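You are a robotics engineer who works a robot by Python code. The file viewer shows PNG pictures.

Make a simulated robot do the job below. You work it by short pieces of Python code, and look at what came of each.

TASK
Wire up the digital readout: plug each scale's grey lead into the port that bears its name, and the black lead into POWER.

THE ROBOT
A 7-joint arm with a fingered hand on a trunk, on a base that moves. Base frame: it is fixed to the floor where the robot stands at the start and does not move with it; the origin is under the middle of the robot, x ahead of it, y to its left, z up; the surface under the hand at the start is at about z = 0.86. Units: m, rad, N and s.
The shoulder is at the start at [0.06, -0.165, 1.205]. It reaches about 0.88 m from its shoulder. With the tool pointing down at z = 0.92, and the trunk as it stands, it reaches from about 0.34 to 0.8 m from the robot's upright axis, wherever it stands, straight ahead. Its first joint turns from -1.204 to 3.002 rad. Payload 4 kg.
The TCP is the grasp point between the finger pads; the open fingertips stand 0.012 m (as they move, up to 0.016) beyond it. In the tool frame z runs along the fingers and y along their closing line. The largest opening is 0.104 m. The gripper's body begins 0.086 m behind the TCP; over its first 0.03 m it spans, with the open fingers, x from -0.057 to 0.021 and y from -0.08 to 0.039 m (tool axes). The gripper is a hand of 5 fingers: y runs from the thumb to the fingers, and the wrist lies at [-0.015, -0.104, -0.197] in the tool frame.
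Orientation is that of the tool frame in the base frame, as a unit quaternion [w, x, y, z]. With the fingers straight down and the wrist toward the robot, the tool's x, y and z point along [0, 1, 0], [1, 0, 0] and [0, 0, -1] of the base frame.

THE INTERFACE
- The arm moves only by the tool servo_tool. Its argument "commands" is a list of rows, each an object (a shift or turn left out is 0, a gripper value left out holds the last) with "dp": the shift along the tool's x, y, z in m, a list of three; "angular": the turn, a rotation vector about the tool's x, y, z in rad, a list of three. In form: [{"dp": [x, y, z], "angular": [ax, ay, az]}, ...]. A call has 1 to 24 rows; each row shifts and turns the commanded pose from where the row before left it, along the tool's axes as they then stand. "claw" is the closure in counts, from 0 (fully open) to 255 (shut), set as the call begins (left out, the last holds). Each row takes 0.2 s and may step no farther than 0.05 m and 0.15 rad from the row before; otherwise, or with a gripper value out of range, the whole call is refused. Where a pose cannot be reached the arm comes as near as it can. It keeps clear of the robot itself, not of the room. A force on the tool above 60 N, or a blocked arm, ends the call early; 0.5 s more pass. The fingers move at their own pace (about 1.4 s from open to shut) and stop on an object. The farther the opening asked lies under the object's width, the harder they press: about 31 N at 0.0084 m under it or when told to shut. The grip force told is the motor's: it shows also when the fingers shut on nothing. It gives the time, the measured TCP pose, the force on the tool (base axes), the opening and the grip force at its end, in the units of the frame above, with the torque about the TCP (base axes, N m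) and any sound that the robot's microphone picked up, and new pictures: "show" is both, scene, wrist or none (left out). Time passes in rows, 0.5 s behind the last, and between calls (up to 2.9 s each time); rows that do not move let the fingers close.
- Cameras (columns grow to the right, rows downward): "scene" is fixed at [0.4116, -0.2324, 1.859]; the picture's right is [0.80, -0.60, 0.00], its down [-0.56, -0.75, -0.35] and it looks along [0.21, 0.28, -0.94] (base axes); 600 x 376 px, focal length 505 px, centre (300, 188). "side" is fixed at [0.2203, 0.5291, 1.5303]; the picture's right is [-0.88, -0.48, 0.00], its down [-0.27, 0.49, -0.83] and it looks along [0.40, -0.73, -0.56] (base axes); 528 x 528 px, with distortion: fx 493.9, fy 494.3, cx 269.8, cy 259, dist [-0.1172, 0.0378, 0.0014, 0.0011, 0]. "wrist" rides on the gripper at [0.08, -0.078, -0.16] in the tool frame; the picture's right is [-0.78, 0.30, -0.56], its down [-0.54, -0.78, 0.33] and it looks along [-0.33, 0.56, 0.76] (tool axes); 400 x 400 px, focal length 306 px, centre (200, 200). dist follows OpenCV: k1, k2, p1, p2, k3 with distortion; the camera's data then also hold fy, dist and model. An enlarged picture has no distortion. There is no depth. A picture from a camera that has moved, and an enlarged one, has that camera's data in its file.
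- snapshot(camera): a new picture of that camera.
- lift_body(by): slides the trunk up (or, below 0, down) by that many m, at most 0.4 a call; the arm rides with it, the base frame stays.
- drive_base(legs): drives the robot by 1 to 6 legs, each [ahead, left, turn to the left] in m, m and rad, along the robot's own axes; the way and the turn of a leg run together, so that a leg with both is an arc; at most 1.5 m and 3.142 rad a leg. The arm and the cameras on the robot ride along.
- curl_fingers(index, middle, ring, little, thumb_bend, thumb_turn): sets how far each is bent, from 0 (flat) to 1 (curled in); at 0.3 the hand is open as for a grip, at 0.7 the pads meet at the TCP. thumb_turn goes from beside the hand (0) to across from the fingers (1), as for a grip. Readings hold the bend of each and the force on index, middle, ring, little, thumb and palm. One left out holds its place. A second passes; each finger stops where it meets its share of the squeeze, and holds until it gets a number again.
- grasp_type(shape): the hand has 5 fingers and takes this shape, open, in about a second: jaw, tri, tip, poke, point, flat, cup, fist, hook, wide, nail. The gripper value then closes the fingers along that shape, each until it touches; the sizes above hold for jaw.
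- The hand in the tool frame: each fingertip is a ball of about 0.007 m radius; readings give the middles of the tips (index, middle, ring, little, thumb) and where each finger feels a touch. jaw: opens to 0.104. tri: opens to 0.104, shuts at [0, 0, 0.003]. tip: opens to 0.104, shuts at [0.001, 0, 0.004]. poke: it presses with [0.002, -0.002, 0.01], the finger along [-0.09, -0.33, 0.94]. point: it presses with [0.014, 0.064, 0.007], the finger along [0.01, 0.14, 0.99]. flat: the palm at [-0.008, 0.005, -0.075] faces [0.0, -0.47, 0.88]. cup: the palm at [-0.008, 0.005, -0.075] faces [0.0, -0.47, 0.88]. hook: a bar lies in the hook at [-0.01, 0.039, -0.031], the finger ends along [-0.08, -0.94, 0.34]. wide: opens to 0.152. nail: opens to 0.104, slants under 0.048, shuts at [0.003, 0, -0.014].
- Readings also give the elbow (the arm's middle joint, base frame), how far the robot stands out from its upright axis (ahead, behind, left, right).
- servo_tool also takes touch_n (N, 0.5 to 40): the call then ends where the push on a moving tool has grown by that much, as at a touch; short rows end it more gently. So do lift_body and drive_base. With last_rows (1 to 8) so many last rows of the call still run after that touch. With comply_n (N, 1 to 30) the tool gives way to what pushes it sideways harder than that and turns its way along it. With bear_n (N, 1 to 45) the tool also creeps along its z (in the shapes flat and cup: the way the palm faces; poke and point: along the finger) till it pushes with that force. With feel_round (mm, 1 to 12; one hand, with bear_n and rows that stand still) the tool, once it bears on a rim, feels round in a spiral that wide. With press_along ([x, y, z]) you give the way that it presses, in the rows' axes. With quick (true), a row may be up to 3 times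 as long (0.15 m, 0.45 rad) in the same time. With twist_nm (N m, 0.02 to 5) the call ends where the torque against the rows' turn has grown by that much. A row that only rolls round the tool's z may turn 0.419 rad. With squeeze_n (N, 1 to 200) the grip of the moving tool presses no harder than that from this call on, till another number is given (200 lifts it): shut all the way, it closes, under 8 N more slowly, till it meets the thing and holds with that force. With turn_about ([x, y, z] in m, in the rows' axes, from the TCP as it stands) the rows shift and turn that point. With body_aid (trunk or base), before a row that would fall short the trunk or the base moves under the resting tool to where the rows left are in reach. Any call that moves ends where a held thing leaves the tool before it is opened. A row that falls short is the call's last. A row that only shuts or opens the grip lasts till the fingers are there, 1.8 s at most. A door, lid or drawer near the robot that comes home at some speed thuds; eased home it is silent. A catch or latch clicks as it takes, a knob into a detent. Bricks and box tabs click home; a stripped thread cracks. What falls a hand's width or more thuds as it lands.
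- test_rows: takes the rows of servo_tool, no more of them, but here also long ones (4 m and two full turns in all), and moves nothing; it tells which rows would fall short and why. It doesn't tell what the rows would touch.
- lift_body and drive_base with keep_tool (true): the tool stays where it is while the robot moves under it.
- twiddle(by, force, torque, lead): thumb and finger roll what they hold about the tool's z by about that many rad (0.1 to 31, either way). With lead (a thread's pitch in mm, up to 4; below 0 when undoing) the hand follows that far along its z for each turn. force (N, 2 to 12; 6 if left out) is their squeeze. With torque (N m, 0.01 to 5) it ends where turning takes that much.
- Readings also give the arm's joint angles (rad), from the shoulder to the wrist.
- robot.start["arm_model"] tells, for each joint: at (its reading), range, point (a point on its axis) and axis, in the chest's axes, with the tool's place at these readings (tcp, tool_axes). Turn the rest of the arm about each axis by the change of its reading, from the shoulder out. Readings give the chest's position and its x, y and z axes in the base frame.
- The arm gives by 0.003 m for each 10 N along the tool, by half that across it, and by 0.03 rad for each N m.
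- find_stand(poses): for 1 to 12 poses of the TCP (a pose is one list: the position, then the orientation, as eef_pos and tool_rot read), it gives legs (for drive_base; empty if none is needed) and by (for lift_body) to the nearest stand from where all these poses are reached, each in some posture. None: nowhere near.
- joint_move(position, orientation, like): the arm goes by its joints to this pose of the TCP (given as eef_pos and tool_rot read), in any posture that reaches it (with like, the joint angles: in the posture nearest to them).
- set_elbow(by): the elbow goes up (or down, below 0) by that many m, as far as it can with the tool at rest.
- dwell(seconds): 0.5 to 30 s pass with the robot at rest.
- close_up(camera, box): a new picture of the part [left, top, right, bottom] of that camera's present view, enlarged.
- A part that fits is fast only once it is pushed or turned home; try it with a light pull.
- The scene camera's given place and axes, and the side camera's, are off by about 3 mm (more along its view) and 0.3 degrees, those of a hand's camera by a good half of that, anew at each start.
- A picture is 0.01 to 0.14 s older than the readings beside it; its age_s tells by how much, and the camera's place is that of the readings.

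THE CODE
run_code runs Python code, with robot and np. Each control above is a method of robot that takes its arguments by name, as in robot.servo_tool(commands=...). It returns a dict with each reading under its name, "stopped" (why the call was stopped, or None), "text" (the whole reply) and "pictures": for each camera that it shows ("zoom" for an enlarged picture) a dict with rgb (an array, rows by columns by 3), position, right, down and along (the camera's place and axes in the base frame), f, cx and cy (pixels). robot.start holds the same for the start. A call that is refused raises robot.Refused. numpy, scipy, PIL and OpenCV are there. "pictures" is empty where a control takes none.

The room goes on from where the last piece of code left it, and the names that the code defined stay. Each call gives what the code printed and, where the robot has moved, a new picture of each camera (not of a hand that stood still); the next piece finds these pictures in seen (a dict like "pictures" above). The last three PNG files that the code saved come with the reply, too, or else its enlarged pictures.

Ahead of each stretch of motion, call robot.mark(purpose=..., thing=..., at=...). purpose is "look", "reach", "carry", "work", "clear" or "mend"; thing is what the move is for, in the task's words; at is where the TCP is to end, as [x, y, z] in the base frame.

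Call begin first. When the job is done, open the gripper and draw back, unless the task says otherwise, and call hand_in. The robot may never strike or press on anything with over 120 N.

Request:
begin()

```text
The code runs in /workdir/runs/start0.
time: 0.0
eef_pos: [0.4764, -0.094, 1.2045]
tool_rot: [0.0, 0.708, 0.706, 0.0]
force: [1.0, 0.2, 0.1]
wrist_torque: [-0.02, -0.01, 0.04]
gripper_width: 0.1038
finger_force: 0.0
shape: jaw
bend: [0.3, 0.3, 0.3, 0.3, 0.3, 0.97]
finger forces: [0.0, 0.0, 0.0, 0.1, 0.0, 0.0]
fingertips: [[0.0057, 0.058, 0.0033], [-0.0112, 0.0594, 0.0043], [-0.0279, 0.0589, -0.0004], [-0.0436, 0.0574, -0.0193], [-0.0001, -0.0591, 0.0013]]
joint angles: [2.021, 0.826, -1.431, 2.07, 1.45, -1.63, 1.232]
elbow: [0.2818, -0.3965, 1.3138]
trunk travel left (down, up): [-0.7, 0.21]
robot x, y, heading: [-0.0007, 0.002, -0.002]
stands out: [0.553, 0.24, 0.24, 0.472]
chest position: [0.0032, -0.0028, 1.2061]
chest axes: [[1.0, 0.0, -0.0023], [0.0, 1.0, 0.0025], [0.0023, -0.0025, 1.0]]
at 0 s; pictures: scene, wrist, side
```

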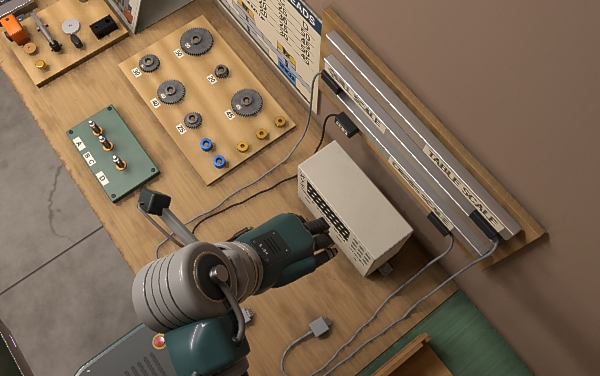

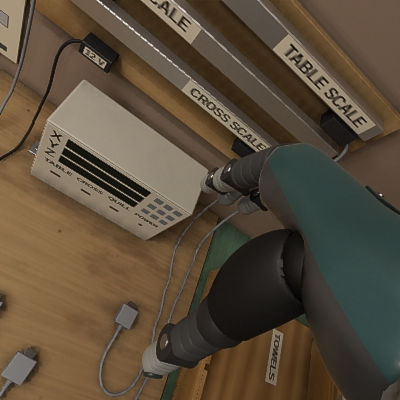

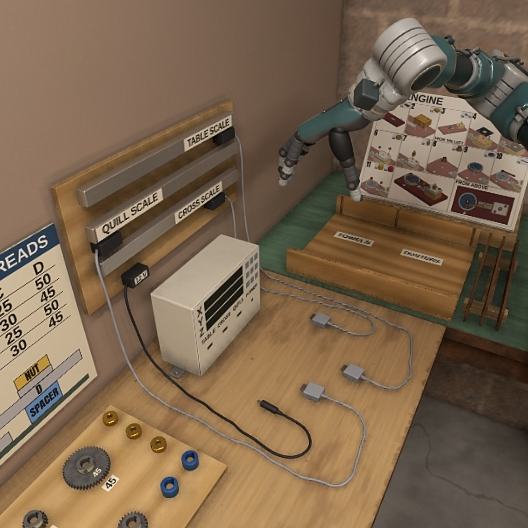

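```python
import numpy as np, cv2
from PIL import Image
print(robot.start.keys())
for k,v in robot.start['pictures'].items():
    print(k,{a:(b if a!='rgb' else b.shape) for a,b in v.items()})
print(robot.start['arm_model'])
def sv(p,name):
    Image.fromarray(p['rgb']).save(name)
Z={}
def cu(cam,box,name=None):
    r=robot.close_up(camera=cam,box=box)
    p=r['pictures']['zoom']
    if name: sv(p,name+'.png'); Z[name]=p
    return p
p=cu('side',[140,220,290,370],'a')
print({a:(b if a!='rgb' else b.shape) for a,b in p.items()})
p=cu('side',[240,250,440,450],'b')
p=cu('side',[220,340,390,510],'c')
```

```text
dict_keys(['stopped', 'text', 'time', 'eef_pos', 'tool_rot', 'force', 'wrist_torque', 'gripper_width', 'finger_force', 'shape', 'bend', 'finger forces', 'fingertips', 'joint angles', 'elbow', 'trunk travel left (down, up)', 'robot x, y, heading', 'stands out', 'chest position', 'chest axes', 'pictures', 'arm_model'])
scene {'position': array([ 0.4116, -0.2324,  1.859 ]), 'right': array([ 0.799 , -0.6013,  0.    ]), 'down': array([-0.5626, -0.7476, -0.3528]), 'along': array([ 0.2122,  0.2819, -0.9357]), 'f': 504.6, 'cx': 300.0, 'cy': 188.0, 'age_s': 0.013, 'rgb': (376, 600, 3)}
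wrist {'position': array([ 0.4002, -0.0153,  1.3645]), 'right': array([ 0.2955, -0.777 ,  0.5559]), 'down': array([-0.7779, -0.5334, -0.332 ]), 'along': array([ 0.5545, -0.3344, -0.7621]), 'f': 306.1, 'cx': 200.0, 'cy': 200.0, 'age_s': 0.027, 'rgb': (400, 400, 3)}
side {'position': array([0.2203, 0.5291, 1.5303]), 'right': array([-0.8789, -0.477 ,  0.    ]), 'down': array([-0.2672,  0.4924, -0.8283]), 'along': array([ 0.3951, -0.728 , -0.5602]), 'f': 493.9, 'cx': 269.8, 'cy': 259.0, 'fy': 494.3, 'dist': array([-0.1172,  0.0378,  0.0014,  0.0011,  0.    ]), 'model': 'radial', 'age_s': 0.022, 'rgb': (528, 528, 3)}
{'at': [2.02092, 0.82554, -1.43204, 2.07031, 1.44985, -1.62996, 1.23273], 'range': [[-1.15192, 2.96706], [-0.40143, 2.56563], [-2.56563, 2.56563], [0.03491, 2.51327], [-2.86234, 2.86234], [-2.00713, 2.00713], [-3.00197, 3.00197]], 'point': [[0.0573, -0.092, 0.0003], [0.0573, -0.162, 0.0004], [0.1195, -0.2368, 0.0309], [0.2765, -0.3981, 0.1107], [0.3164, -0.3081, 0.1452], [0.3663, -0.103, 0.1983], [0.3996, -0.1032, 0.1545]], 'axis': [[0.0, -1.0, 0.0025], [0.4372, -0.0023, -0.8994], [0.61, -0.7341, 0.2984], [-0.5244, -0.0917, 0.8465], [0.2294, 0.9422, 0.2442], [0.7508, -0.3309, 0.5717], [0.6048, -0.0037, -0.7964]], 'slides': [False, False, False, False, False, False, False], 'tcp': [0.4716, -0.0889, 0.0014], 'tool_axes': [[0.0016, 1.0, -0.0034], [1.0, -0.0016, 0.0037], [0.0037, -0.0034, -1.0]]}
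{'position': array([0.2203, 0.5291, 1.5303]), 'right': array([-0.8789, -0.477 ,  0.    ]), 'down': array([-0.2672,  0.4924, -0.8283]), 'along': array([ 0.3951, -0.728 , -0.5602]), 'f': 1715.7, 'cx': 457.5, 'cy': 137.1, 'age_s': 0.022, 'rgb': (528, 528, 3)}
at 0 s; pictures: a.png, b.png, c.png
```

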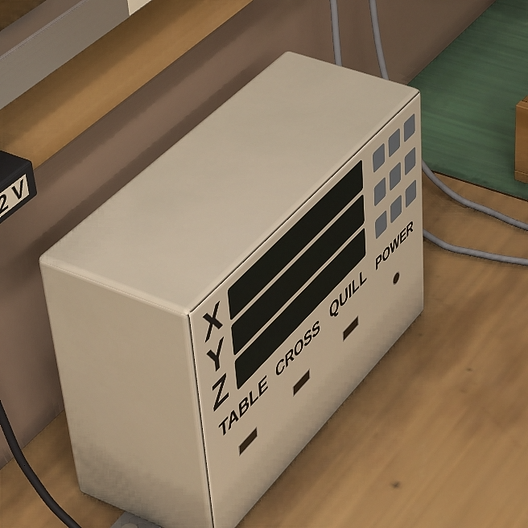

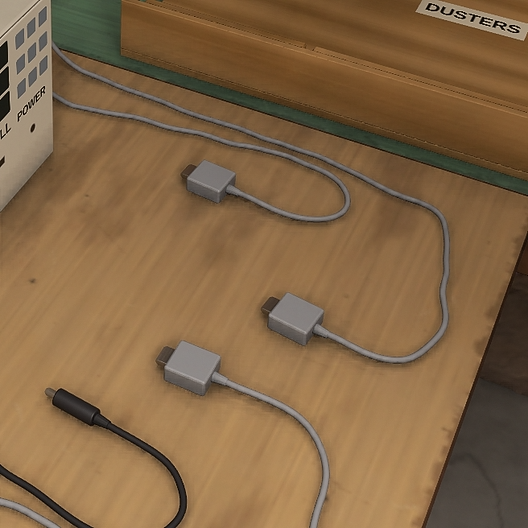

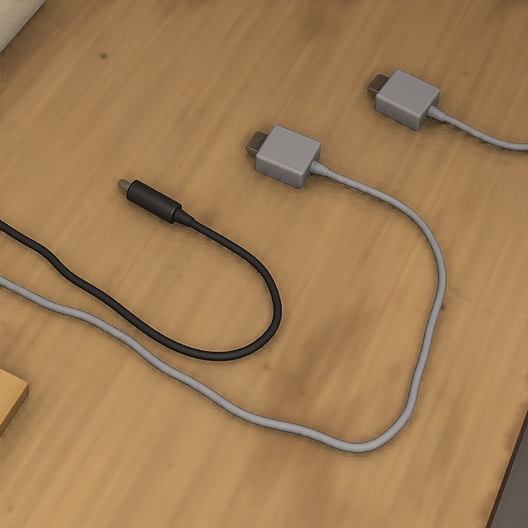

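```python
p=cu('scene',[380,180,540,340],'d')
p=cu('scene',[260,246,410,376],'e')
p=cu('side',[180,100,320,300],'f')
```

```text
at 0 s; pictures: d.png, e.png, f.png
```

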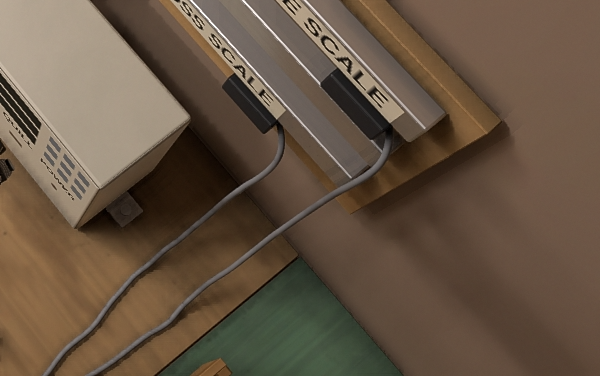

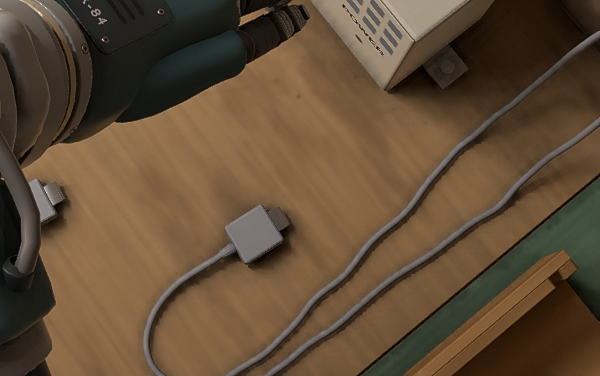

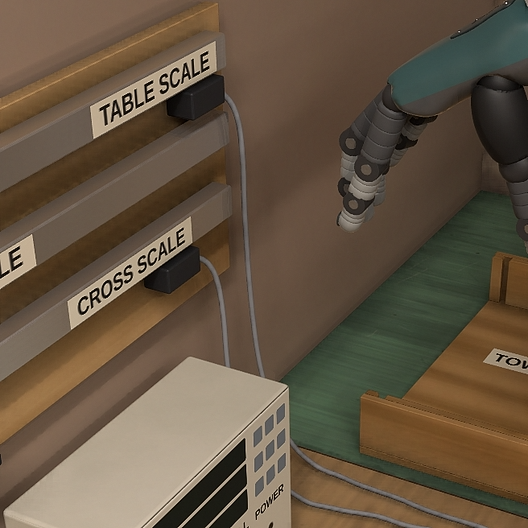

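```python
p=cu('side',[300,270,390,360],'g')
p=cu('side',[295,350,383,438],'h')
p=cu('scene',[270,296,370,376],'i')
```

```text
at 0 s; pictures: g.png, h.png, i.png
```

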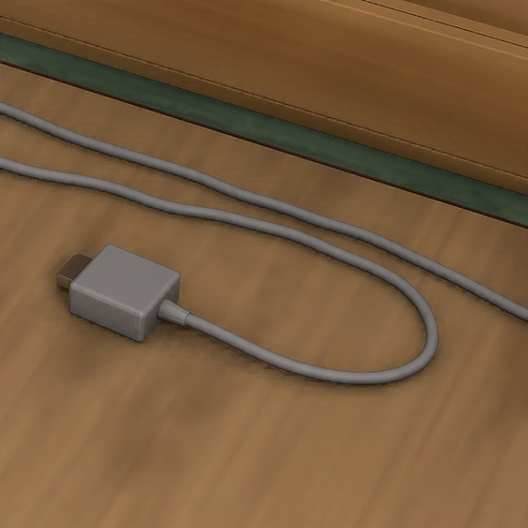

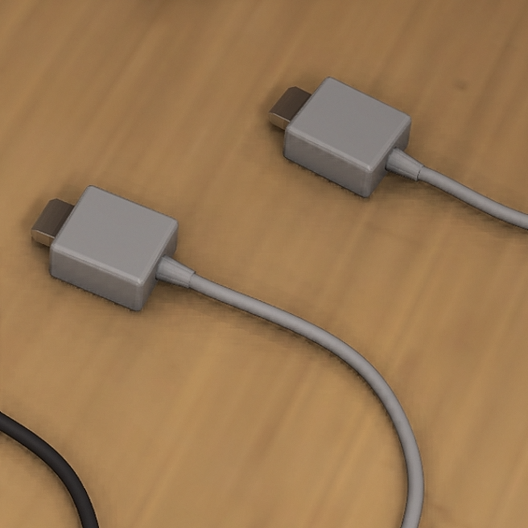

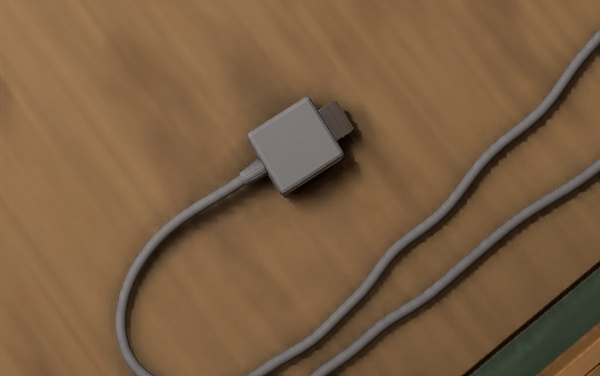

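```python
p=cu('side',[185,280,273,368],'ps')
p=cu('wrist',[30,130,170,270],'pw')
p=cu('scene',[285,170,425,280],'pc')
```

```text
at 0 s; pictures: ps.png, pw.png, pc.png
```

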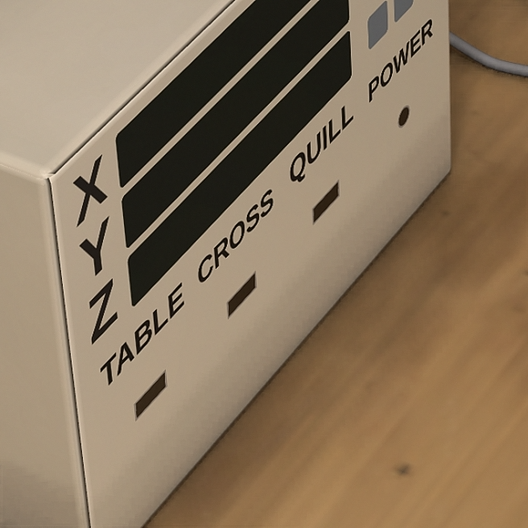

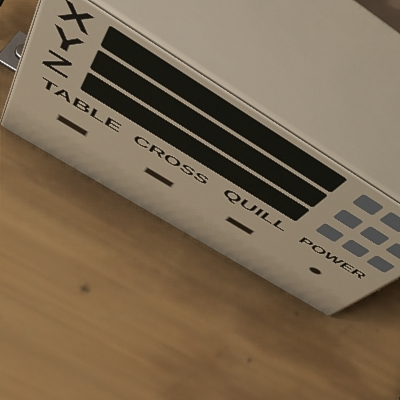

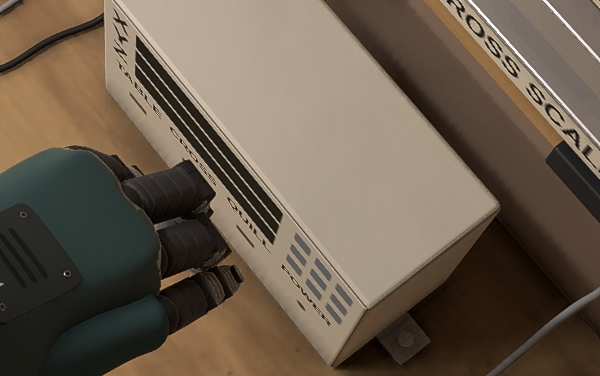

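```python
def ray(p,u,v):
    if 'dist' in p and p.get('dist') is not None:
        K=np.array([[p['f'],0,p['cx']],[0,p.get('fy',p['f']),p['cy']],[0,0,1]])
        x,y=cv2.undistortPoints(np.array([[[u,v]]],float),K,np.array(p['dist']))[0,0]
    else:
        x=(u-p['cx'])/p['f']; y=(v-p['cy'])/p['f']
    d=np.array(p['along'])+x*np.array(p['right'])+y*np.array(p['down'])
    return np.array(p['position']),d/np.linalg.norm(d)
def tri(*obs):
    A=np.zeros((3,3));b=np.zeros(3);R=[]
    for p,u,v in obs:
        o,d=ray(p,u,v);M=np.eye(3)-np.outer(d,d);A+=M;b+=M@o;R.append((o,M))
    X=np.linalg.solve(A,b)
    return X,[round(float(np.linalg.norm(M@(X-o))*1000),1) for o,M in R]
def onz(p,u,v,z):
    o,d=ray(p,u,v);return o+d*(z-o[2])/d[2]
def proj(p,X):
    r=np.array(X)-p['position'];z=r@p['along']
    return np.array([p['cx']+p['f']*(r@p['right'])/z,p['cy']+p['f']*(r@p['down'])/z])
np.set_printoptions(precision=4,suppress=True,linewidth=160)
def blob(p,u,v,r=22,thr=None):
    g=p['rgb'].astype(float).mean(2)
    u0,v0=int(u-r),int(v-r)
    s=g[v0:v0+2*r,u0:u0+2*r]
    c=g[int(v)-1:int(v)+2,int(u)-1:int(u)+2].mean(); bg=np.percentile(s,70)
    m=(s<(c+bg)/2).astype(np.uint8)
    n,l=cv2.connectedComponents(m)
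    k=l[r,r];ys,xs=np.nonzero(l==k)
    return xs.mean()+u0+.5,ys.mean()+v0+.5,len(xs)
S={'TABLE':(151,396),'CROSS':(242,294),'QUILL':(326,203),'POWER':(404,117)}
W={'TABLE':(72,125),'CROSS':(159,177),'QUILL':(240,226),'POWER':(315,270)}
C={'TABLE':(138,105),'QUILL':(245,237),'POWER':(301,306)}
P={}
for k in S:
    a=blob(Z['ps'],*S[k],r=30);b=blob(Z['pw'],*W[k])
    print(k,a,b)
    obs=[(Z['ps'],*a[:2]),(Z['pw'],*b[:2])]
    print(tri(*obs)); P[k]=tri(*obs)[0]
    if k in C:
        print('  3:',tri(*obs,(Z['pc'],*C[k])), tri(obs[0],(Z['pc'],*C[k])))
print('corner bottom right',tri((Z['ps'],451,172),(Z['pw'],331,316),(Z['pc'],333,367)))
print('corner top right',tri((Z['a'],420,92),(Z['pc'],367,308)))
print('corner top right back',tri((Z['a'],289,51),(Z['pc'],500,207)))
print('knot',tri((Z['ps'],403,469),(Z['pw'],85,289)))
print('plug1 corners')
for a,b in [((108,243),(342,154)),((181,274),(283,195)),((144,316),(248,133)),((70,285),(307,96))]:
    print(tri((Z['g'],*a),(Z['i'],*b)))
```

```text
TABLE (np.float64(150.63432835820896), np.float64(395.34648187633263), 469) (np.float64(72.2439024390244), np.float64(125.39024390243902), 164)
(array([0.6181, 0.0202, 0.9127]), [0.3, 0.3])
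  3: (array([0.6195, 0.0207, 0.9127]), [1.7, 1.1, 2.8]) (array([0.6198, 0.0209, 0.9133]), [2.2, 2.2])
CROSS (np.float64(241.5452380952381), np.float64(295.20714285714286), 420) (np.float64(158.8835616438356), np.float64(177.25342465753425), 146)
(array([ 0.618 , -0.0295,  0.9129]), [0.3, 0.3])
QUILL (np.float64(325.872654155496), np.float64(202.41152815013405), 373) (np.float64(239.6782945736434), np.float64(225.61627906976744), 129)
(array([ 0.6178, -0.0792,  0.9134]), [0.4, 0.4])
  3: (array([ 0.6194, -0.0787,  0.9135]), [2.0, 1.2, 3.2]) (array([ 0.6197, -0.0783,  0.914 ]), [2.6, 2.6])
POWER (np.float64(403.96564885496184), np.float64(116.50763358778626), 131) (np.float64(315.4111111111111), np.float64(270.9222222222222), 45)
(array([ 0.6178, -0.1291,  0.9136]), [0.4, 0.4])
  3: (array([ 0.6193, -0.1284,  0.914 ]), [2.1, 1.3, 3.4]) (array([ 0.6198, -0.1279,  0.9144]), [2.8, 2.8])
corner bottom right (array([ 0.6218, -0.1622,  0.8647]), [2.9, 1.5, 4.3])
corner top right (array([ 0.621 , -0.1603,  1.0222]), [2.8, 2.8])
corner top right back (array([ 0.7071, -0.1611,  1.0234]), [2.7, 2.7])
knot (array([ 0.5621, -0.0309,  0.8634]), [0.3, 0.3])
plug1 corners
(array([ 0.5044, -0.1965,  0.8782]), [3.2, 3.2])
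(array([ 0.4759, -0.1947,  0.877 ]), [3.2, 3.2])
(array([ 0.4788, -0.1675,  0.8778]), [3.7, 3.7])
(array([ 0.5071, -0.1702,  0.8778]), [3.2, 3.2])
at 0 s; pictures: none, as the robot has not moved
```

```python
p=cu('side',[235,365,323,453],'bk')
p=cu('wrist',[93,285,160,352],'w1')
p=cu('wrist',[0,333,67,400],'w2')
zt=0.863
for nm,pic,pts in [('cross','g',[(108,243),(181,274),(144,316),(70,285)]),('table','h',[(329,76),(411,112),(372,167),(286,130)]),('quill','h',[(91,184),(179,221),(139,284),(50,247)])]:
    Q=np.array([onz(Z[pic],*q,zt+0.015) for q in pts]);print(nm,Q,Q.mean(0),[np.linalg.norm(Q[i]-Q[(i+1)%4]).round(4) for i in range(4)])
    d=(Q[0]-Q[1])+(Q[3]-Q[2]);print(' yaw',np.degrees(np.arctan2(d[1],d[0])))
s=robot.start['pictures']['side']
for q in [(445,327),(366,520),(262,272),(340,222),(285,275),(455,320)]: print(q,onz(s,*q,zt))
```

```text
cross [[ 0.5013 -0.1972  0.878 ]
 [ 0.4723 -0.1941  0.878 ]
 [ 0.475  -0.1679  0.878 ]
 [ 0.5037 -0.1705  0.878 ]] [ 0.4881 -0.1824  0.878 ] [np.float64(0.0291), np.float64(0.0263), np.float64(0.0289), np.float64(0.0269)]
 yaw -5.62868698163864
table [[ 0.392  -0.0944  0.878 ]
 [ 0.3647 -0.0922  0.878 ]
 [ 0.3675 -0.0656  0.878 ]
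 [ 0.3956 -0.0671  0.878 ]] [ 0.38   -0.0798  0.878 ] [np.float64(0.0274), np.float64(0.0268), np.float64(0.028), np.float64(0.0275)]
 yaw -3.853893809997424
quill [[ 0.4386 -0.0195  0.878 ]
 [ 0.41   -0.0189  0.878 ]
 [ 0.4109  0.008   0.878 ]
 [ 0.4391  0.0079  0.878 ]] [ 0.4247 -0.0056  0.878 ] [np.float64(0.0286), np.float64(0.0269), np.float64(0.0282), np.float64(0.0274)]
 yaw -0.6692394823103618
(445, 327) [ 0.2611 -0.2916  0.863 ]
(366, 520) [0.2681 0.1631 0.863 ]
(262, 272) [ 0.6812 -0.2821  0.863 ]
(340, 222) [ 0.6088 -0.5871  0.863 ]
(285, 275) [ 0.6289 -0.297   0.863 ]
(455, 320) [ 0.2471 -0.3233  0.863 ]
at 0 s; pictures: bk.png, w1.png, w2.png
```

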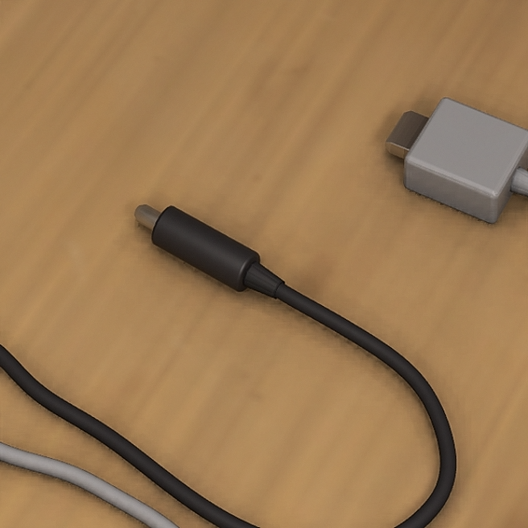

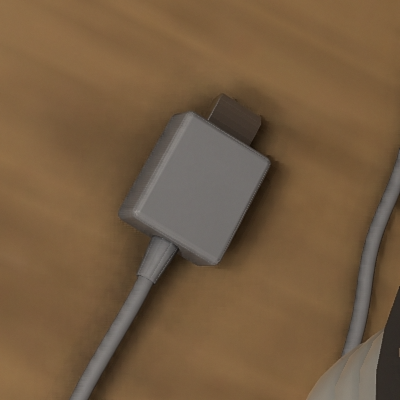

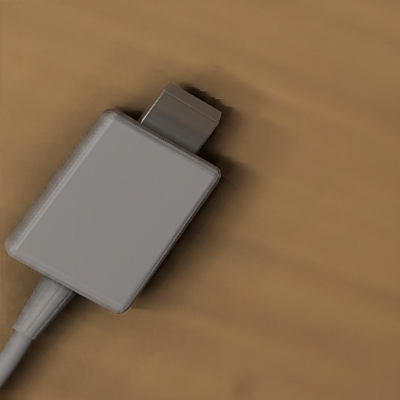

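```python
from scipy.spatial.transform import Rotation as Rot
from scipy.optimize import least_squares
print('cross corners side+wrist')
for a,b in [((108,243),(271,161)),((181,274),(216,258)),((144,316),(133,213)),((70,285),(191,112))]:
    print(tri((Z['g'],*a),(Z['w1'],*b)))
print('quill corners')
for a,b in [((91,184),(221,172)),((179,221),(120,311)),((139,284),(14,250)),((50,247),(116,113))]:
    print(tri((Z['h'],*a),(Z['w2'],*b)))
for q in [(136,210),(163,222),(251,270),(281,289)]: print('black',onz(Z['bk'],*q,zt+0.007))
am=robot.start['arm_model']
q0=np.array(am['at']);PT=np.array(am['point']);AX=np.array(am['axis']);RG=np.array(am['range'])
AX/=np.linalg.norm(AX,axis=1)[:,None]
T0=np.array(am['tcp']);R0=np.array(am['tool_axes']).T
def fk(q,chest=np.array([0.0032,-0.0028,1.2061])):
    R=np.eye(3);t=np.zeros(3);pts=[]
    for i in range(7):
        pts.append(R@PT[i]+t+chest)
        Ri=Rot.from_rotvec(AX[i]*(q[i]-q0[i])).as_matrix()
        t=t+R@(PT[i]-Ri@PT[i]);R=R@Ri
    return R@T0+t+chest,R@R0,np.array(pts)
def RA(th,yaw=0):
    th=np.radians(th)
    R=np.array([[np.cos(th),0,np.sin(th)],[0,-1,0],[np.sin(th),0,-np.cos(th)]]).T
    return Rot.from_euler('z',yaw,degrees=True).as_matrix()@R
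def quat(R):
    x,y,z,w=Rot.from_matrix(R).as_quat();return [float(w),float(x),float(y),float(z)]
def q2R(q): return Rot.from_quat([q[1],q[2],q[3],q[0]]).as_matrix()
def rows_to(p0,Ra,p1,Rb,n):
    rv=Rot.from_matrix(Ra.T@Rb).as_rotvec();out=[];Rc=Ra.copy()
    for i in range(n):
        out.append({'dp':(Rc.T@((np.array(p1)-p0)/n)).tolist(),'angular':(rv/n).tolist()})
        Rc=Rc@Rot.from_rotvec(rv/n).as_matrix()
    return out
p0=np.array(robot.start['eef_pos']);Rs=q2R(robot.start['tool_rot'])
for th in (15,25,35):
    way=[([0.48,0.05,0.95],RA(th)),([0.48,0.05,0.873],RA(th)),([0.60,-0.129,0.915],RA(th)),([0.425,-0.005,0.873],RA(th)),([0.488,-0.182,0.873],RA(th,-6)),([0.38,-0.08,0.873],RA(th,-4)),([0.60,0.02,0.915],RA(th))]
    rows=[];pa,Ra=p0,Rs
    for i,(pb,Rb) in enumerate(way):
        rows+=rows_to(pa,Ra,pb,Rb,6 if i==0 else 2);pa,Ra=np.array(pb),Rb
    print(th,robot.test_rows(commands=rows)['text'])
```

```text
cross corners side+wrist
(array([ 0.5025, -0.1983,  0.877 ]), [0.8, 0.8])
(array([ 0.4744, -0.1948,  0.877 ]), [1.8, 1.8])
(array([ 0.4766, -0.1692,  0.8766]), [1.0, 1.0])
(array([ 0.5051, -0.1724,  0.8762]), [0.6, 0.6])
quill corners
(array([ 0.4266, -0.0877,  0.8198]), [36.7, 36.7])
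(array([ 0.3946, -0.0814,  0.8279]), [35.7, 35.7])
(array([ 0.3978, -0.0562,  0.8209]), [34.8, 34.8])
(array([ 0.4295, -0.0611,  0.8132]), [35.7, 35.7])
black [0.5017 0.0552 0.87  ]
black [0.4928 0.0553 0.87  ]
black [0.4628 0.0582 0.87  ]
black [0.4524 0.0599 0.87  ]
15 would fall short: row 6, 7, 8, 9, 10, 12, 13, 14, 15, 16, 17, 18 (row 6: the arm would meet the robot's body; short by 0.017 m and 0.087 rad; another posture of the arm reaches the last pose; with body_aid the robot looks for a place from which the rows are in reach)
fingertips at the last pose, as now bent (base frame): [[0.606, -0.037, 0.914], [0.589, -0.038, 0.908], [0.572, -0.038, 0.908], [0.553, -0.036, 0.922], [0.599, 0.08, 0.913]]
25 would fall short: row 5, 6, 7, 8, 9, 11, 12, 13, 14, 15, 16, 17, 18 (row 5: joint 6, 7 at its end (1 is at the shoulder); short by 0.015 m and 0.087 rad; another posture of the arm reaches the last pose; with body_aid the robot looks for a place from which the rows are in reach)
fingertips at the last pose, as now bent (base frame): [[0.606, -0.037, 0.915], [0.591, -0.038, 0.906], [0.574, -0.038, 0.903], [0.552, -0.036, 0.914], [0.6, 0.08, 0.913]]
35 would fall short: row 5, 6, 7, 8, 9, 10, 11, 12, 13, 14, 15, 16, 17, 18 (row 5: joint 6, 7 at its end (1 is at the shoulder); short by 0.034 m and 0.192 rad; another posture of the arm reaches the last pose; with body_aid the robot looks for a place from which the rows are in reach)
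fingertips at the last pose, as now bent (base frame): [[0.606, -0.037, 0.916], [0.593, -0.038, 0.906], [0.576, -0.038, 0.899], [0.553, -0.036, 0.906], [0.6, 0.08, 0.914]]
at 0 s; pictures: scene, wrist, side
```

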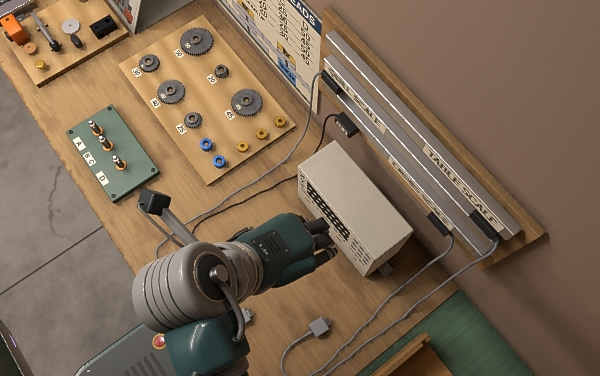

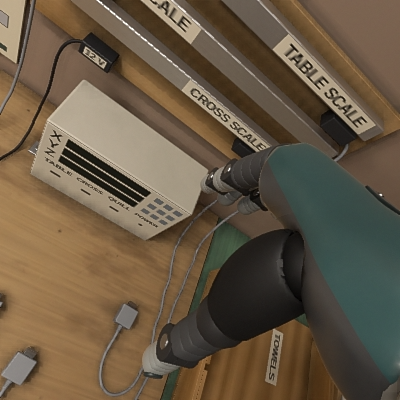

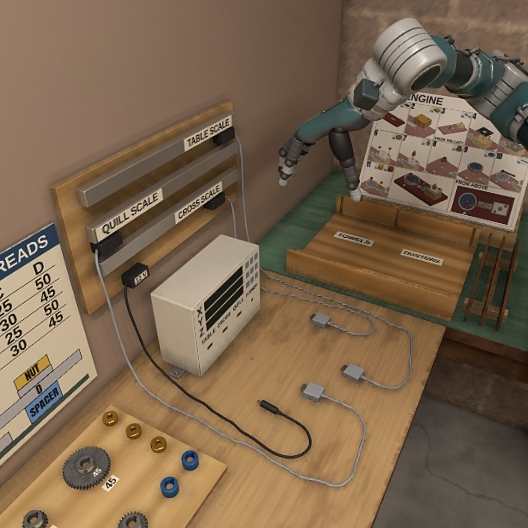

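```python
for a,b in [((329,76),(221,172)),((411,112),(120,311)),((372,167),(14,250)),((286,130),(116,113))]:
    print(tri((Z['h'],*a),(Z['w2'],*b)))
def RB(th,yaw=0):
    th=np.radians(th)
    R=np.array([[-np.cos(th),0,-np.sin(th)],[0,1,0],[np.sin(th),0,-np.cos(th)]]).T
    return Rot.from_euler('z',yaw,degrees=True).as_matrix()@R
CH=np.array([0.0032,-0.0028,1.2061])
def ik(p,R,qi,chest=CH,w=0.003):
    def f(q):
        t,Rr,_=fk(q,chest)
        return np.r_[(t-p)*3,Rot.from_matrix(Rr.T@R).as_rotvec(),w*(q-qi)]
    r=least_squares(f,np.clip(qi,RG[:,0]+.011,RG[:,1]-.011),bounds=(RG[:,0]+0.01,RG[:,1]-0.01))
    return r.x,np.linalg.norm(r.fun[:6])
rng=np.random.default_rng(0)
def sols(p,R,chest=CH,n=25):
    out=[]
    for i in range(n):
        q,e=ik(np.array(p),R,rng.uniform(RG[:,0],RG[:,1]),chest,1e-4)
        if e<2e-3: out.append(q)
    return out
for nm,R in (('A20',RA(20)),('B45',RB(45))):
  for p in ([0.38,-0.08,0.873],[0.60,0.02,0.915]):
    print(nm,p)
    ss=sols(p,R)
    ss.sort(key=lambda q:-np.min(np.minimum(q-RG[:,0],RG[:,1]-q)))
    for q in ss[:7]: print('  ',q.round(2),'elbow',fk(q)[2][3].round(2),'wr',fk(q)[2][5].round(2))
```

```text
(array([ 0.3936, -0.096 ,  0.8759]), [1.1, 1.1])
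(array([ 0.3655, -0.0911,  0.8786]), [1.0, 1.0])
(array([ 0.3691, -0.0669,  0.876 ]), [1.1, 1.1])
(array([ 0.3973, -0.0706,  0.874 ]), [0.7, 0.7])
A20 [0.38, -0.08, 0.873]
   [ 1.68  0.22 -2.23  2.18 -1.86  1.71  0.56] elbow [ 0.39 -0.22  1.23] wr [0.3  0.02 1.05]
   [ 1.43  0.36 -1.99  2.18 -2.02  1.99  0.45] elbow [ 0.38 -0.27  1.16] wr [0.3  0.02 1.05]
   [-0.09 -0.23 -0.55  2.18  2.03  2.   -1.52] elbow [ 0.05 -0.08  0.88] wr [0.3  0.02 1.05]
   [ 1.43  0.37 -1.98  2.18  1.11 -2.   -2.7 ] elbow [ 0.38 -0.27  1.15] wr [0.3  0.02 1.05]
   [ 1.43  0.37 -1.98  2.18  1.11 -2.   -2.7 ] elbow [ 0.38 -0.27  1.15] wr [0.3  0.02 1.05]
   [-0.09 -0.23 -0.55  2.18 -1.11 -2.    1.62] elbow [ 0.05 -0.08  0.88] wr [0.3  0.02 1.05]
   [-0.09 -0.23 -0.55  2.18  2.03  2.   -1.52] elbow [ 0.05 -0.08  0.88] wr [0.3  0.02 1.05]
A20 [0.6, 0.02, 0.915]
   [ 1.71 -0.04 -2.14  1.28 -1.73  1.62 -0.14] elbow [ 0.4  -0.13  1.24] wr [0.52 0.12 1.1 ]
   [ 1.74 -0.06 -2.19  1.28 -1.68  1.58 -0.13] elbow [ 0.4  -0.13  1.25] wr [0.52 0.12 1.1 ]
   [ 1.53  0.04 -1.87  1.28 -2.    1.81 -0.2 ] elbow [ 0.4  -0.16  1.19] wr [0.52 0.12 1.1 ]
   [ 1.41  0.06 -1.69  1.28  0.95 -1.92  2.88] elbow [ 0.4  -0.17  1.15] wr [0.52 0.12 1.1 ]
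   [ 1.58  0.02 -1.93  1.28  1.2  -1.77  2.96] elbow [ 0.4  -0.15  1.2 ] wr [0.52 0.12 1.1 ]
   [ 1.58  0.02 -1.94  1.28  1.21 -1.77  2.96] elbow [ 0.4  -0.15  1.2 ] wr [0.52 0.12 1.1 ]
   [ 0.66 -0.38 -0.42  1.28 -0.81 -1.99  1.89] elbow [ 0.27 -0.03  0.97] wr [0.52 0.12 1.1 ]
B45 [0.38, -0.08, 0.873]
   [-0.35  0.12  0.02  2.44  0.75 -1.31 -1.67] elbow [-0.04 -0.21  0.88] wr [ 0.25 -0.18  1.02]
   [-0.24  0.79 -0.34  2.44  0.65 -0.83 -1.06] elbow [ 0.02 -0.4   0.96] wr [ 0.25 -0.18  1.02]
   [-0.34  0.4  -0.1   2.44 -2.39  1.11  1.7 ] elbow [-0.02 -0.3   0.9 ] wr [ 0.25 -0.18  1.02]
   [-0.33  0.45 -0.13  2.44 -2.4   1.07  1.75] elbow [-0.02 -0.31  0.91] wr [ 0.25 -0.18  1.02]
   [-0.16  0.9  -0.46  2.44  0.59 -0.76 -0.91] elbow [ 0.04 -0.43  0.99] wr [ 0.25 -0.18  1.02]
   [ 0.01  1.05 -0.68  2.44  0.45 -0.66 -0.66] elbow [ 0.08 -0.45  1.03] wr [ 0.25 -0.18  1.02]
   [ 0.18  1.13 -0.88  2.44  0.34 -0.62 -0.48] elbow [ 0.1  -0.47  1.05] wr [ 0.25 -0.18  1.02]
B45 [0.6, 0.02, 0.915]
   [ 0.52  0.31 -0.56  1.8   0.71 -1.09 -1.16] elbow [ 0.24 -0.26  0.93] wr [ 0.47 -0.08  1.07]
   [ 0.55  0.35 -0.61  1.8   0.73 -1.05 -1.12] elbow [ 0.24 -0.27  0.94] wr [ 0.47 -0.08  1.07]
   [ 0.66  0.48 -0.79  1.8   0.77 -0.93 -0.97] elbow [ 0.26 -0.31  0.97] wr [ 0.47 -0.08  1.07]
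   [ 1.03  0.66 -1.3   1.8   0.79 -0.67 -0.6 ] elbow [ 0.3  -0.36  1.07] wr [ 0.47 -0.08  1.07]
   [ 1.31  0.68 -1.66  1.8   0.71 -0.5  -0.29] elbow [ 0.33 -0.36  1.13] wr [ 0.47 -0.08  1.07]
   [ 1.45  0.66 -1.85  1.8   0.61 -0.43 -0.07] elbow [ 0.34 -0.36  1.17] wr [ 0.47 -0.08  1.07]
   [ 1.58  0.62 -2.02  1.8   0.45 -0.37  0.19] elbow [ 0.35 -0.35  1.2 ] wr [ 0.47 -0.08  1.07]
at 0 s; pictures: none, as the robot has not moved
```

```python
for th in (40,45,50):
    way=[([0.45,0.057,0.93],RB(th,-5)),([0.475,0.057,0.873],RB(th,-5)),([0.60,-0.129,0.915],RB(th)),([0.42,-0.005,0.873],RB(th)),([0.485,-0.182,0.873],RB(th,-6)),([0.376,-0.08,0.873],RB(th,-4)),([0.60,0.02,0.915],RB(th))]
    rows=[];pa,Ra=p0,Rs
    for i,(pb,Rb) in enumerate(way):
        rows+=rows_to(pa,Ra,pb,Rb,6 if i==0 else 2);pa,Ra=np.array(pb),Rb
    print(th,robot.test_rows(commands=rows)['text'])
robot.mark(purpose='reach',thing='black lead',at=[0.475,0.057,0.873])
r=robot.grasp_type(shape='tip');print(r['text'])
p=cu('side',[260,70,400,210],'hs')
```

```text
40 every row is in reach
fingertips at the last pose, as now bent (base frame): [[0.596, 0.079, 0.909], [0.61, 0.08, 0.919], [0.62, 0.08, 0.933], [0.62, 0.078, 0.957], [0.6, -0.038, 0.914]]
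45 every row is in reach
fingertips at the last pose, as now bent (base frame): [[0.597, 0.079, 0.909], [0.61, 0.08, 0.92], [0.619, 0.08, 0.935], [0.616, 0.078, 0.959], [0.601, -0.038, 0.914]]
50 every row is in reach
fingertips at the last pose, as now bent (base frame): [[0.598, 0.079, 0.909], [0.609, 0.08, 0.921], [0.617, 0.08, 0.937], [0.612, 0.078, 0.96], [0.601, -0.038, 0.914]]
time: 0.9
eef_pos: [0.476, -0.0941, 1.204]
tool_rot: [-0.001, 0.708, 0.706, -0.001]
force: [-0.6, -0.8, 0.2]
wrist_torque: [-0.02, 0.02, 0.0]
gripper_width: 0.1029
finger_force: 0.0
shape: tip
bend: [0.31, 0.9, 0.92, 0.92, 0.3, 0.97]
finger forces: [0.1, 0.0, 0.0, 0.0, 0.1, 0.0]
fingertips: [[0.0007, 0.0581, 0.0033], [-0.0095, -0.0034, -0.043], [-0.0249, -0.0075, -0.0503], [-0.037, -0.0082, -0.056], [-0.0001, -0.0591, 0.0013]]
joint angles: [2.019, 0.827, -1.431, 2.072, 1.45, -1.63, 1.234]
elbow: [0.2801, -0.4014, 1.3143]
trunk travel left (down, up): [-0.7, 0.21]
robot x, y, heading: [-0.0007, 0.002, -0.002]
stands out: [0.543, 0.24, 0.24, 0.473]
chest position: [0.0032, -0.0028, 1.2061]
chest axes: [[1.0, 0.0, -0.0022], [0.0, 1.0, 0.0025], [0.0022, -0.0025, 1.0]]
at 1 s; pictures: scene, wrist, side, hs.png
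```

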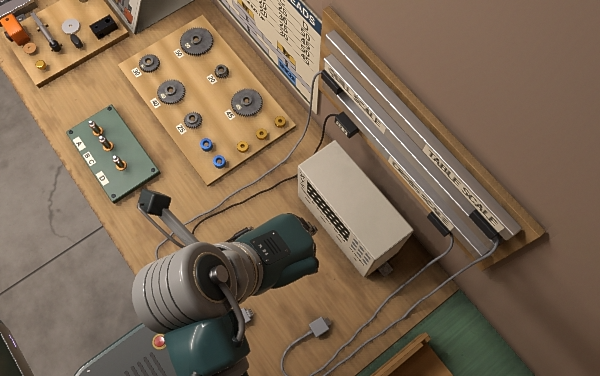

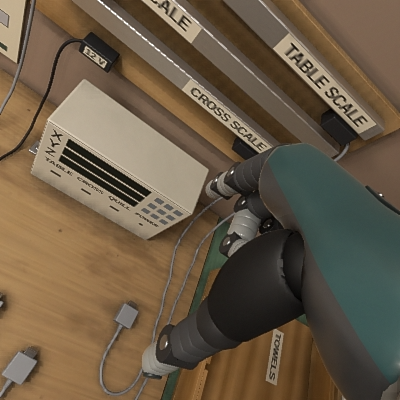

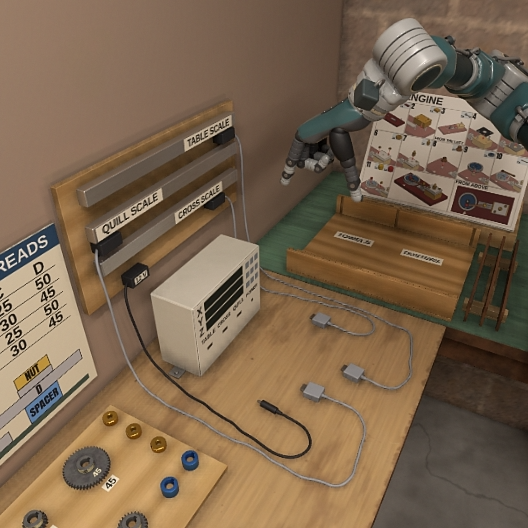

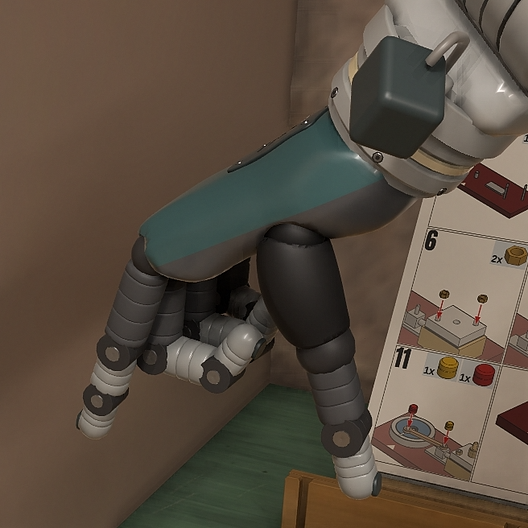

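```python
cu('scene',[290,185,390,275],'pc0')
last=r
def pose(r=None):
    r=r or last
    return np.array(r['eef_pos'],float),q2R(r['tool_rot'])
def brief(r):
    p,R=pose(r)
    print('t',r['time'],'pos',p,'F',r['force'],'T',r['wrist_torque'],'w',r['gripper_width'],'gf',r['finger_force'],'stopped',r['stopped'])
    print('  tips',r['fingertips'][0],r['fingertips'][4],'ff',r['finger forces'],'q',r['joint angles'])
def path_rows(p0,Ra,pts,Rb,n=None,vmax=0.04,wmax=0.135,rot_span=(0,1)):
    """smooth path through bezier control points pts, eased"""
    ctrl=[np.array(p0,float)]+[np.array(p,float) for p in pts]
    def bez(s):
        c=list(ctrl)
        while len(c)>1: c=[(1-s)*a+s*b for a,b in zip(c[:-1],c[1:])]
        return c[0]
    rv=Rot.from_matrix(Ra.T@Rb).as_rotvec()
    for m in ([n] if n else range(1,25)):
        w=np.minimum(1,np.minimum(np.arange(1,m+1),np.arange(m,0,-1))/2.5);s=np.r_[0,np.cumsum(w)/w.sum()]
        Ps=[bez(x) for x in s];u=np.clip((s-rot_span[0])/(rot_span[1]-rot_span[0]),0,1)
        if max(np.linalg.norm(np.diff(Ps,axis=0),axis=1))<=vmax and np.max(np.diff(u))*np.linalg.norm(rv)<=wmax: break
    rows=[]
    for i in range(m):
        Rc=Ra@Rot.from_rotvec(rv*u[i]).as_matrix()
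        rows.append({'dp':(Rc.T@(Ps[i+1]-Ps[i])).tolist(),'angular':(rv*(u[i+1]-u[i])).tolist()})
    return rows
LOG=[]
def go(rows,**kw):
    global last
    last=robot.servo_tool(commands=rows,**kw);brief(last);LOG.append(last)
    extra=[l for l in last['text'].split('\n') if not any(l.startswith(k) for k in ('time','eef_pos','tool_rot','force:','wrist_torque','gripper_width','finger','shape','bend','joint angles','elbow','trunk','robot x','stands','chest'))]
    if extra: print('  ',extra)
    return last
def errR(Rt): return Rot.from_matrix(pose()[1]@Rt.T).as_rotvec(degrees=True)
p,R=pose()
Rt=RB(45,-5.5)
rows=path_rows(p,R,[[0.46,0.04,1.06],[0.462,0.057,0.912]],Rt)
print(len(rows),robot.test_rows(commands=rows)['text'])
robot.mark(purpose='reach',thing='black lead',at=[0.462,0.057,0.912])
go(rows,claw=160);print(errR(Rt),last['elbow'])
```

```text
14 every row is in reach
fingertips at the last pose, as now bent (base frame): [[0.469, 0.115, 0.91], [0.438, 0.056, 0.949], [0.444, 0.051, 0.966], [0.448, 0.05, 0.978], [0.458, -0.001, 0.911]]
t 5.0 pos [0.4621 0.059  0.9129] F [-0.3, 0.7, -0.4] T [-0.03, 0.03, 0.01] w 0.0399 gf 0.0 stopped None
  tips [0.0001, 0.0257, 0.0039] [0.0003, -0.0283, 0.0033] ff [0.0, 0.0, 0.0, 0.0, 0.0, 0.0] q [1.55, 0.538, -2.07, 2.232, 0.129, -0.934, 0.599]
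   ["joints allow a turn about the tool's z of: [2.793, -0.873]"]
[0.1312 0.0275 0.0945] [0.3611, -0.3251, 1.1906]
at 5 s; pictures: scene, wrist, side, pc0.png
```

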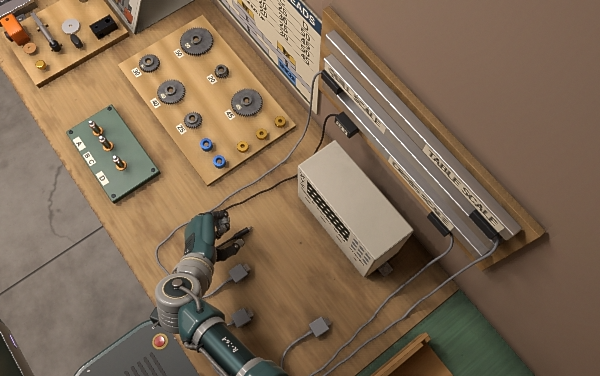

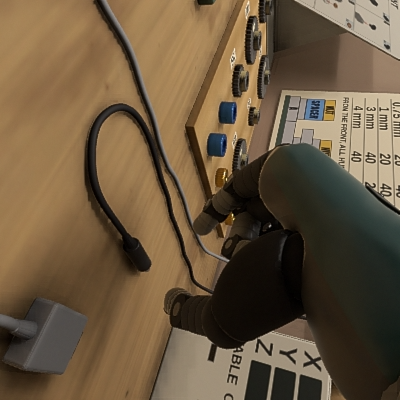

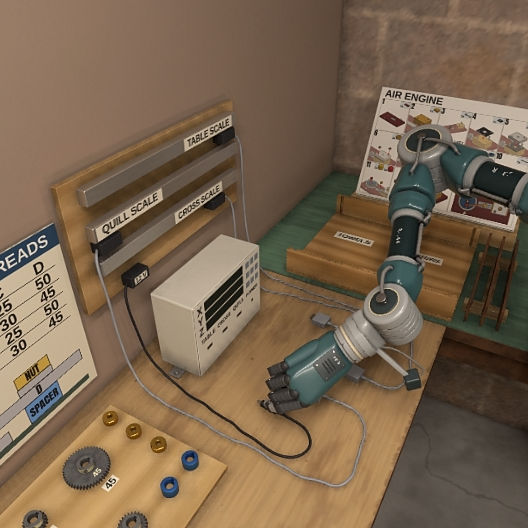

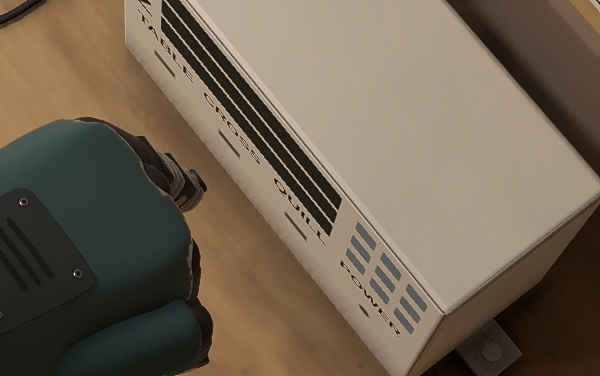

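```python
cu('wrist',[105,190,235,320],'wb');cu('wrist',[0,280,110,390],'wq');cu('wrist',[150,300,250,400],'wt')
print({a:b for a,b in Z['wb'].items() if a!='rgb'})
```

```text
{'position': array([ 0.2864, -0.0026,  0.9693]), 'right': array([0.1809, 0.2785, 0.9432]), 'down': array([ 0.5376, -0.8311,  0.1424]), 'along': array([ 0.8236,  0.4814, -0.3001]), 'f': 941.9, 'cx': 292.3, 'cy': 30.8, 'age_s': 0.035}
at 5 s; pictures: wb.png, wq.png, wt.png
```

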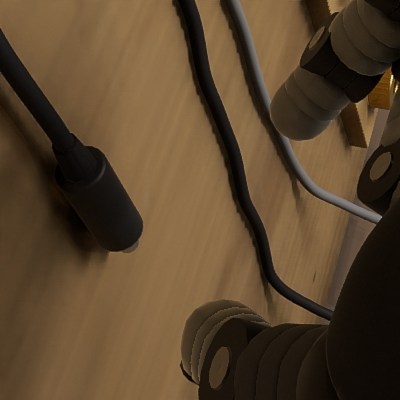

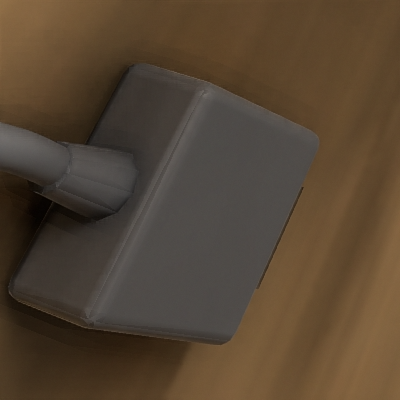

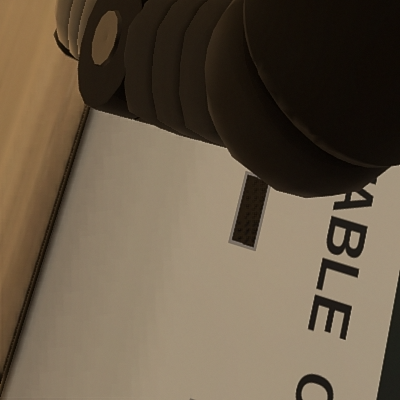

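```python
p,R=pose()
for k in (0,4):
    X=p+R@np.array(last['fingertips'][k]);print('tip',X,proj(Z['wb'],X),0.007*Z['wb']['f']/((X-Z['wb']['position'])@Z['wb']['along']))
print('black rear centre',tri((Z['bk'],251,272),(Z['wb'],79,169)))
print('black front centre',tri((Z['bk'],165,226),(Z['wb'],121,230)))
print('black relief end',tri((Z['bk'],281,289),(Z['wb'],64,143)))
print('quill top corners')
for a,b in [((91,184),(232,342)),((179,221),(86,321)),((139,284),(204,86)),((50,247),(320,135))]:
    print(tri((Z['h'],*a),(Z['wq'],*b)))
print('quill bottom rear-left',tri((Z['h'],138,312),(Z['wq'],134,63)))
print('table port',proj(Z['wt'],P['TABLE']))
print(tri((Z['ps'],150.6,395.3),(Z['pw'],72.2,125.4),(Z['wt'],250,209)))
for q in [(229,242),(254,250),(247,170),(232,241),(252,246)]:
    o,d=ray(Z['wt'],*q);print(o+d*(0.6185-o[0])/d[0])
for q in [(0,385),(80,110),(8,390),(88,110)]:
    o,d=ray(Z['wt'],*q);print('edge',o+d*(0.6185-o[0])/d[0])
```

```text
tip [0.4672 0.0843 0.9101] [297.298  105.3977] 31.62060521596264
tip [0.4615 0.0306 0.9103] [214.3902 338.5052] 37.05017486210794
black rear centre (array([0.4628, 0.0579, 0.8686]), [0.2, 0.2])
black front centre (array([0.4921, 0.0554, 0.8689]), [0.0, 0.0])
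black relief end (array([0.4526, 0.0592, 0.8687]), [0.3, 0.3])
quill top corners
(array([ 0.4386, -0.0196,  0.877 ]), [0.5, 0.5])
(array([ 0.4102, -0.0195,  0.8765]), [0.5, 0.5])
(array([0.4114, 0.0065, 0.8754]), [0.5, 0.5])
(array([0.4395, 0.0068, 0.8759]), [0.5, 0.5])
quill bottom rear-left (array([0.4109, 0.0068, 0.8644]), [0.2, 0.2])
table port [252.6768 215.2106]
(array([0.6181, 0.0206, 0.9122]), [0.6, 0.5, 0.9])
[0.6185 0.013  0.9085]
[0.6185 0.013  0.9149]
[0.6185 0.0297 0.9086]
[0.6185 0.0134 0.9092]
[0.6185 0.0137 0.9142]
edge [ 0.6185 -0.0309  0.8635]
edge [0.6185 0.0322 0.8618]
edge [ 0.6185 -0.0312  0.8657]
edge [0.6185 0.0328 0.8639]
at 5 s; pictures: none, as the robot has not moved
```

```python
p,R=pose()
Rt=RB(45,-5)
G=np.array([0.4737,0.0570,0.8698])
tgt=G-Rt@np.array([0.0005,-0.0005,0.004])
print(tgt)
robot.mark(purpose='reach',thing='black lead',at=tgt.tolist())
rows=path_rows(p,R,[tgt+[0,0,0.02],tgt],Rt,n=6)
go(rows,claw=185,touch_n=3);print(errR(Rt))
cu('wrist',[140,200,250,310],'wb2');cu('side',[235,360,323,448],'sb2');
```

```text
[0.4713 0.0577 0.873 ]
t 7.2 pos [0.4715 0.0571 0.8736] F [0.6, 0.2, 0.5] T [-0.03, -0.01, -0.03] w 0.028 gf 0.0 stopped None
  tips [-0.0003, 0.021, 0.0045] [0.0, -0.0227, 0.0033] ff [0.1, 0.0, 0.0, 0.1, 0.0, 0.1] q [1.461, 0.527, -2.094, 2.142, 0.023, -0.887, 0.611]
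   ["joints allow a turn about the tool's z of: [2.967, -0.873]"]
[-0.0207 -0.4328 -0.0851]
at 7 s; pictures: scene, wrist, side, wb2.png, sb2.png
```

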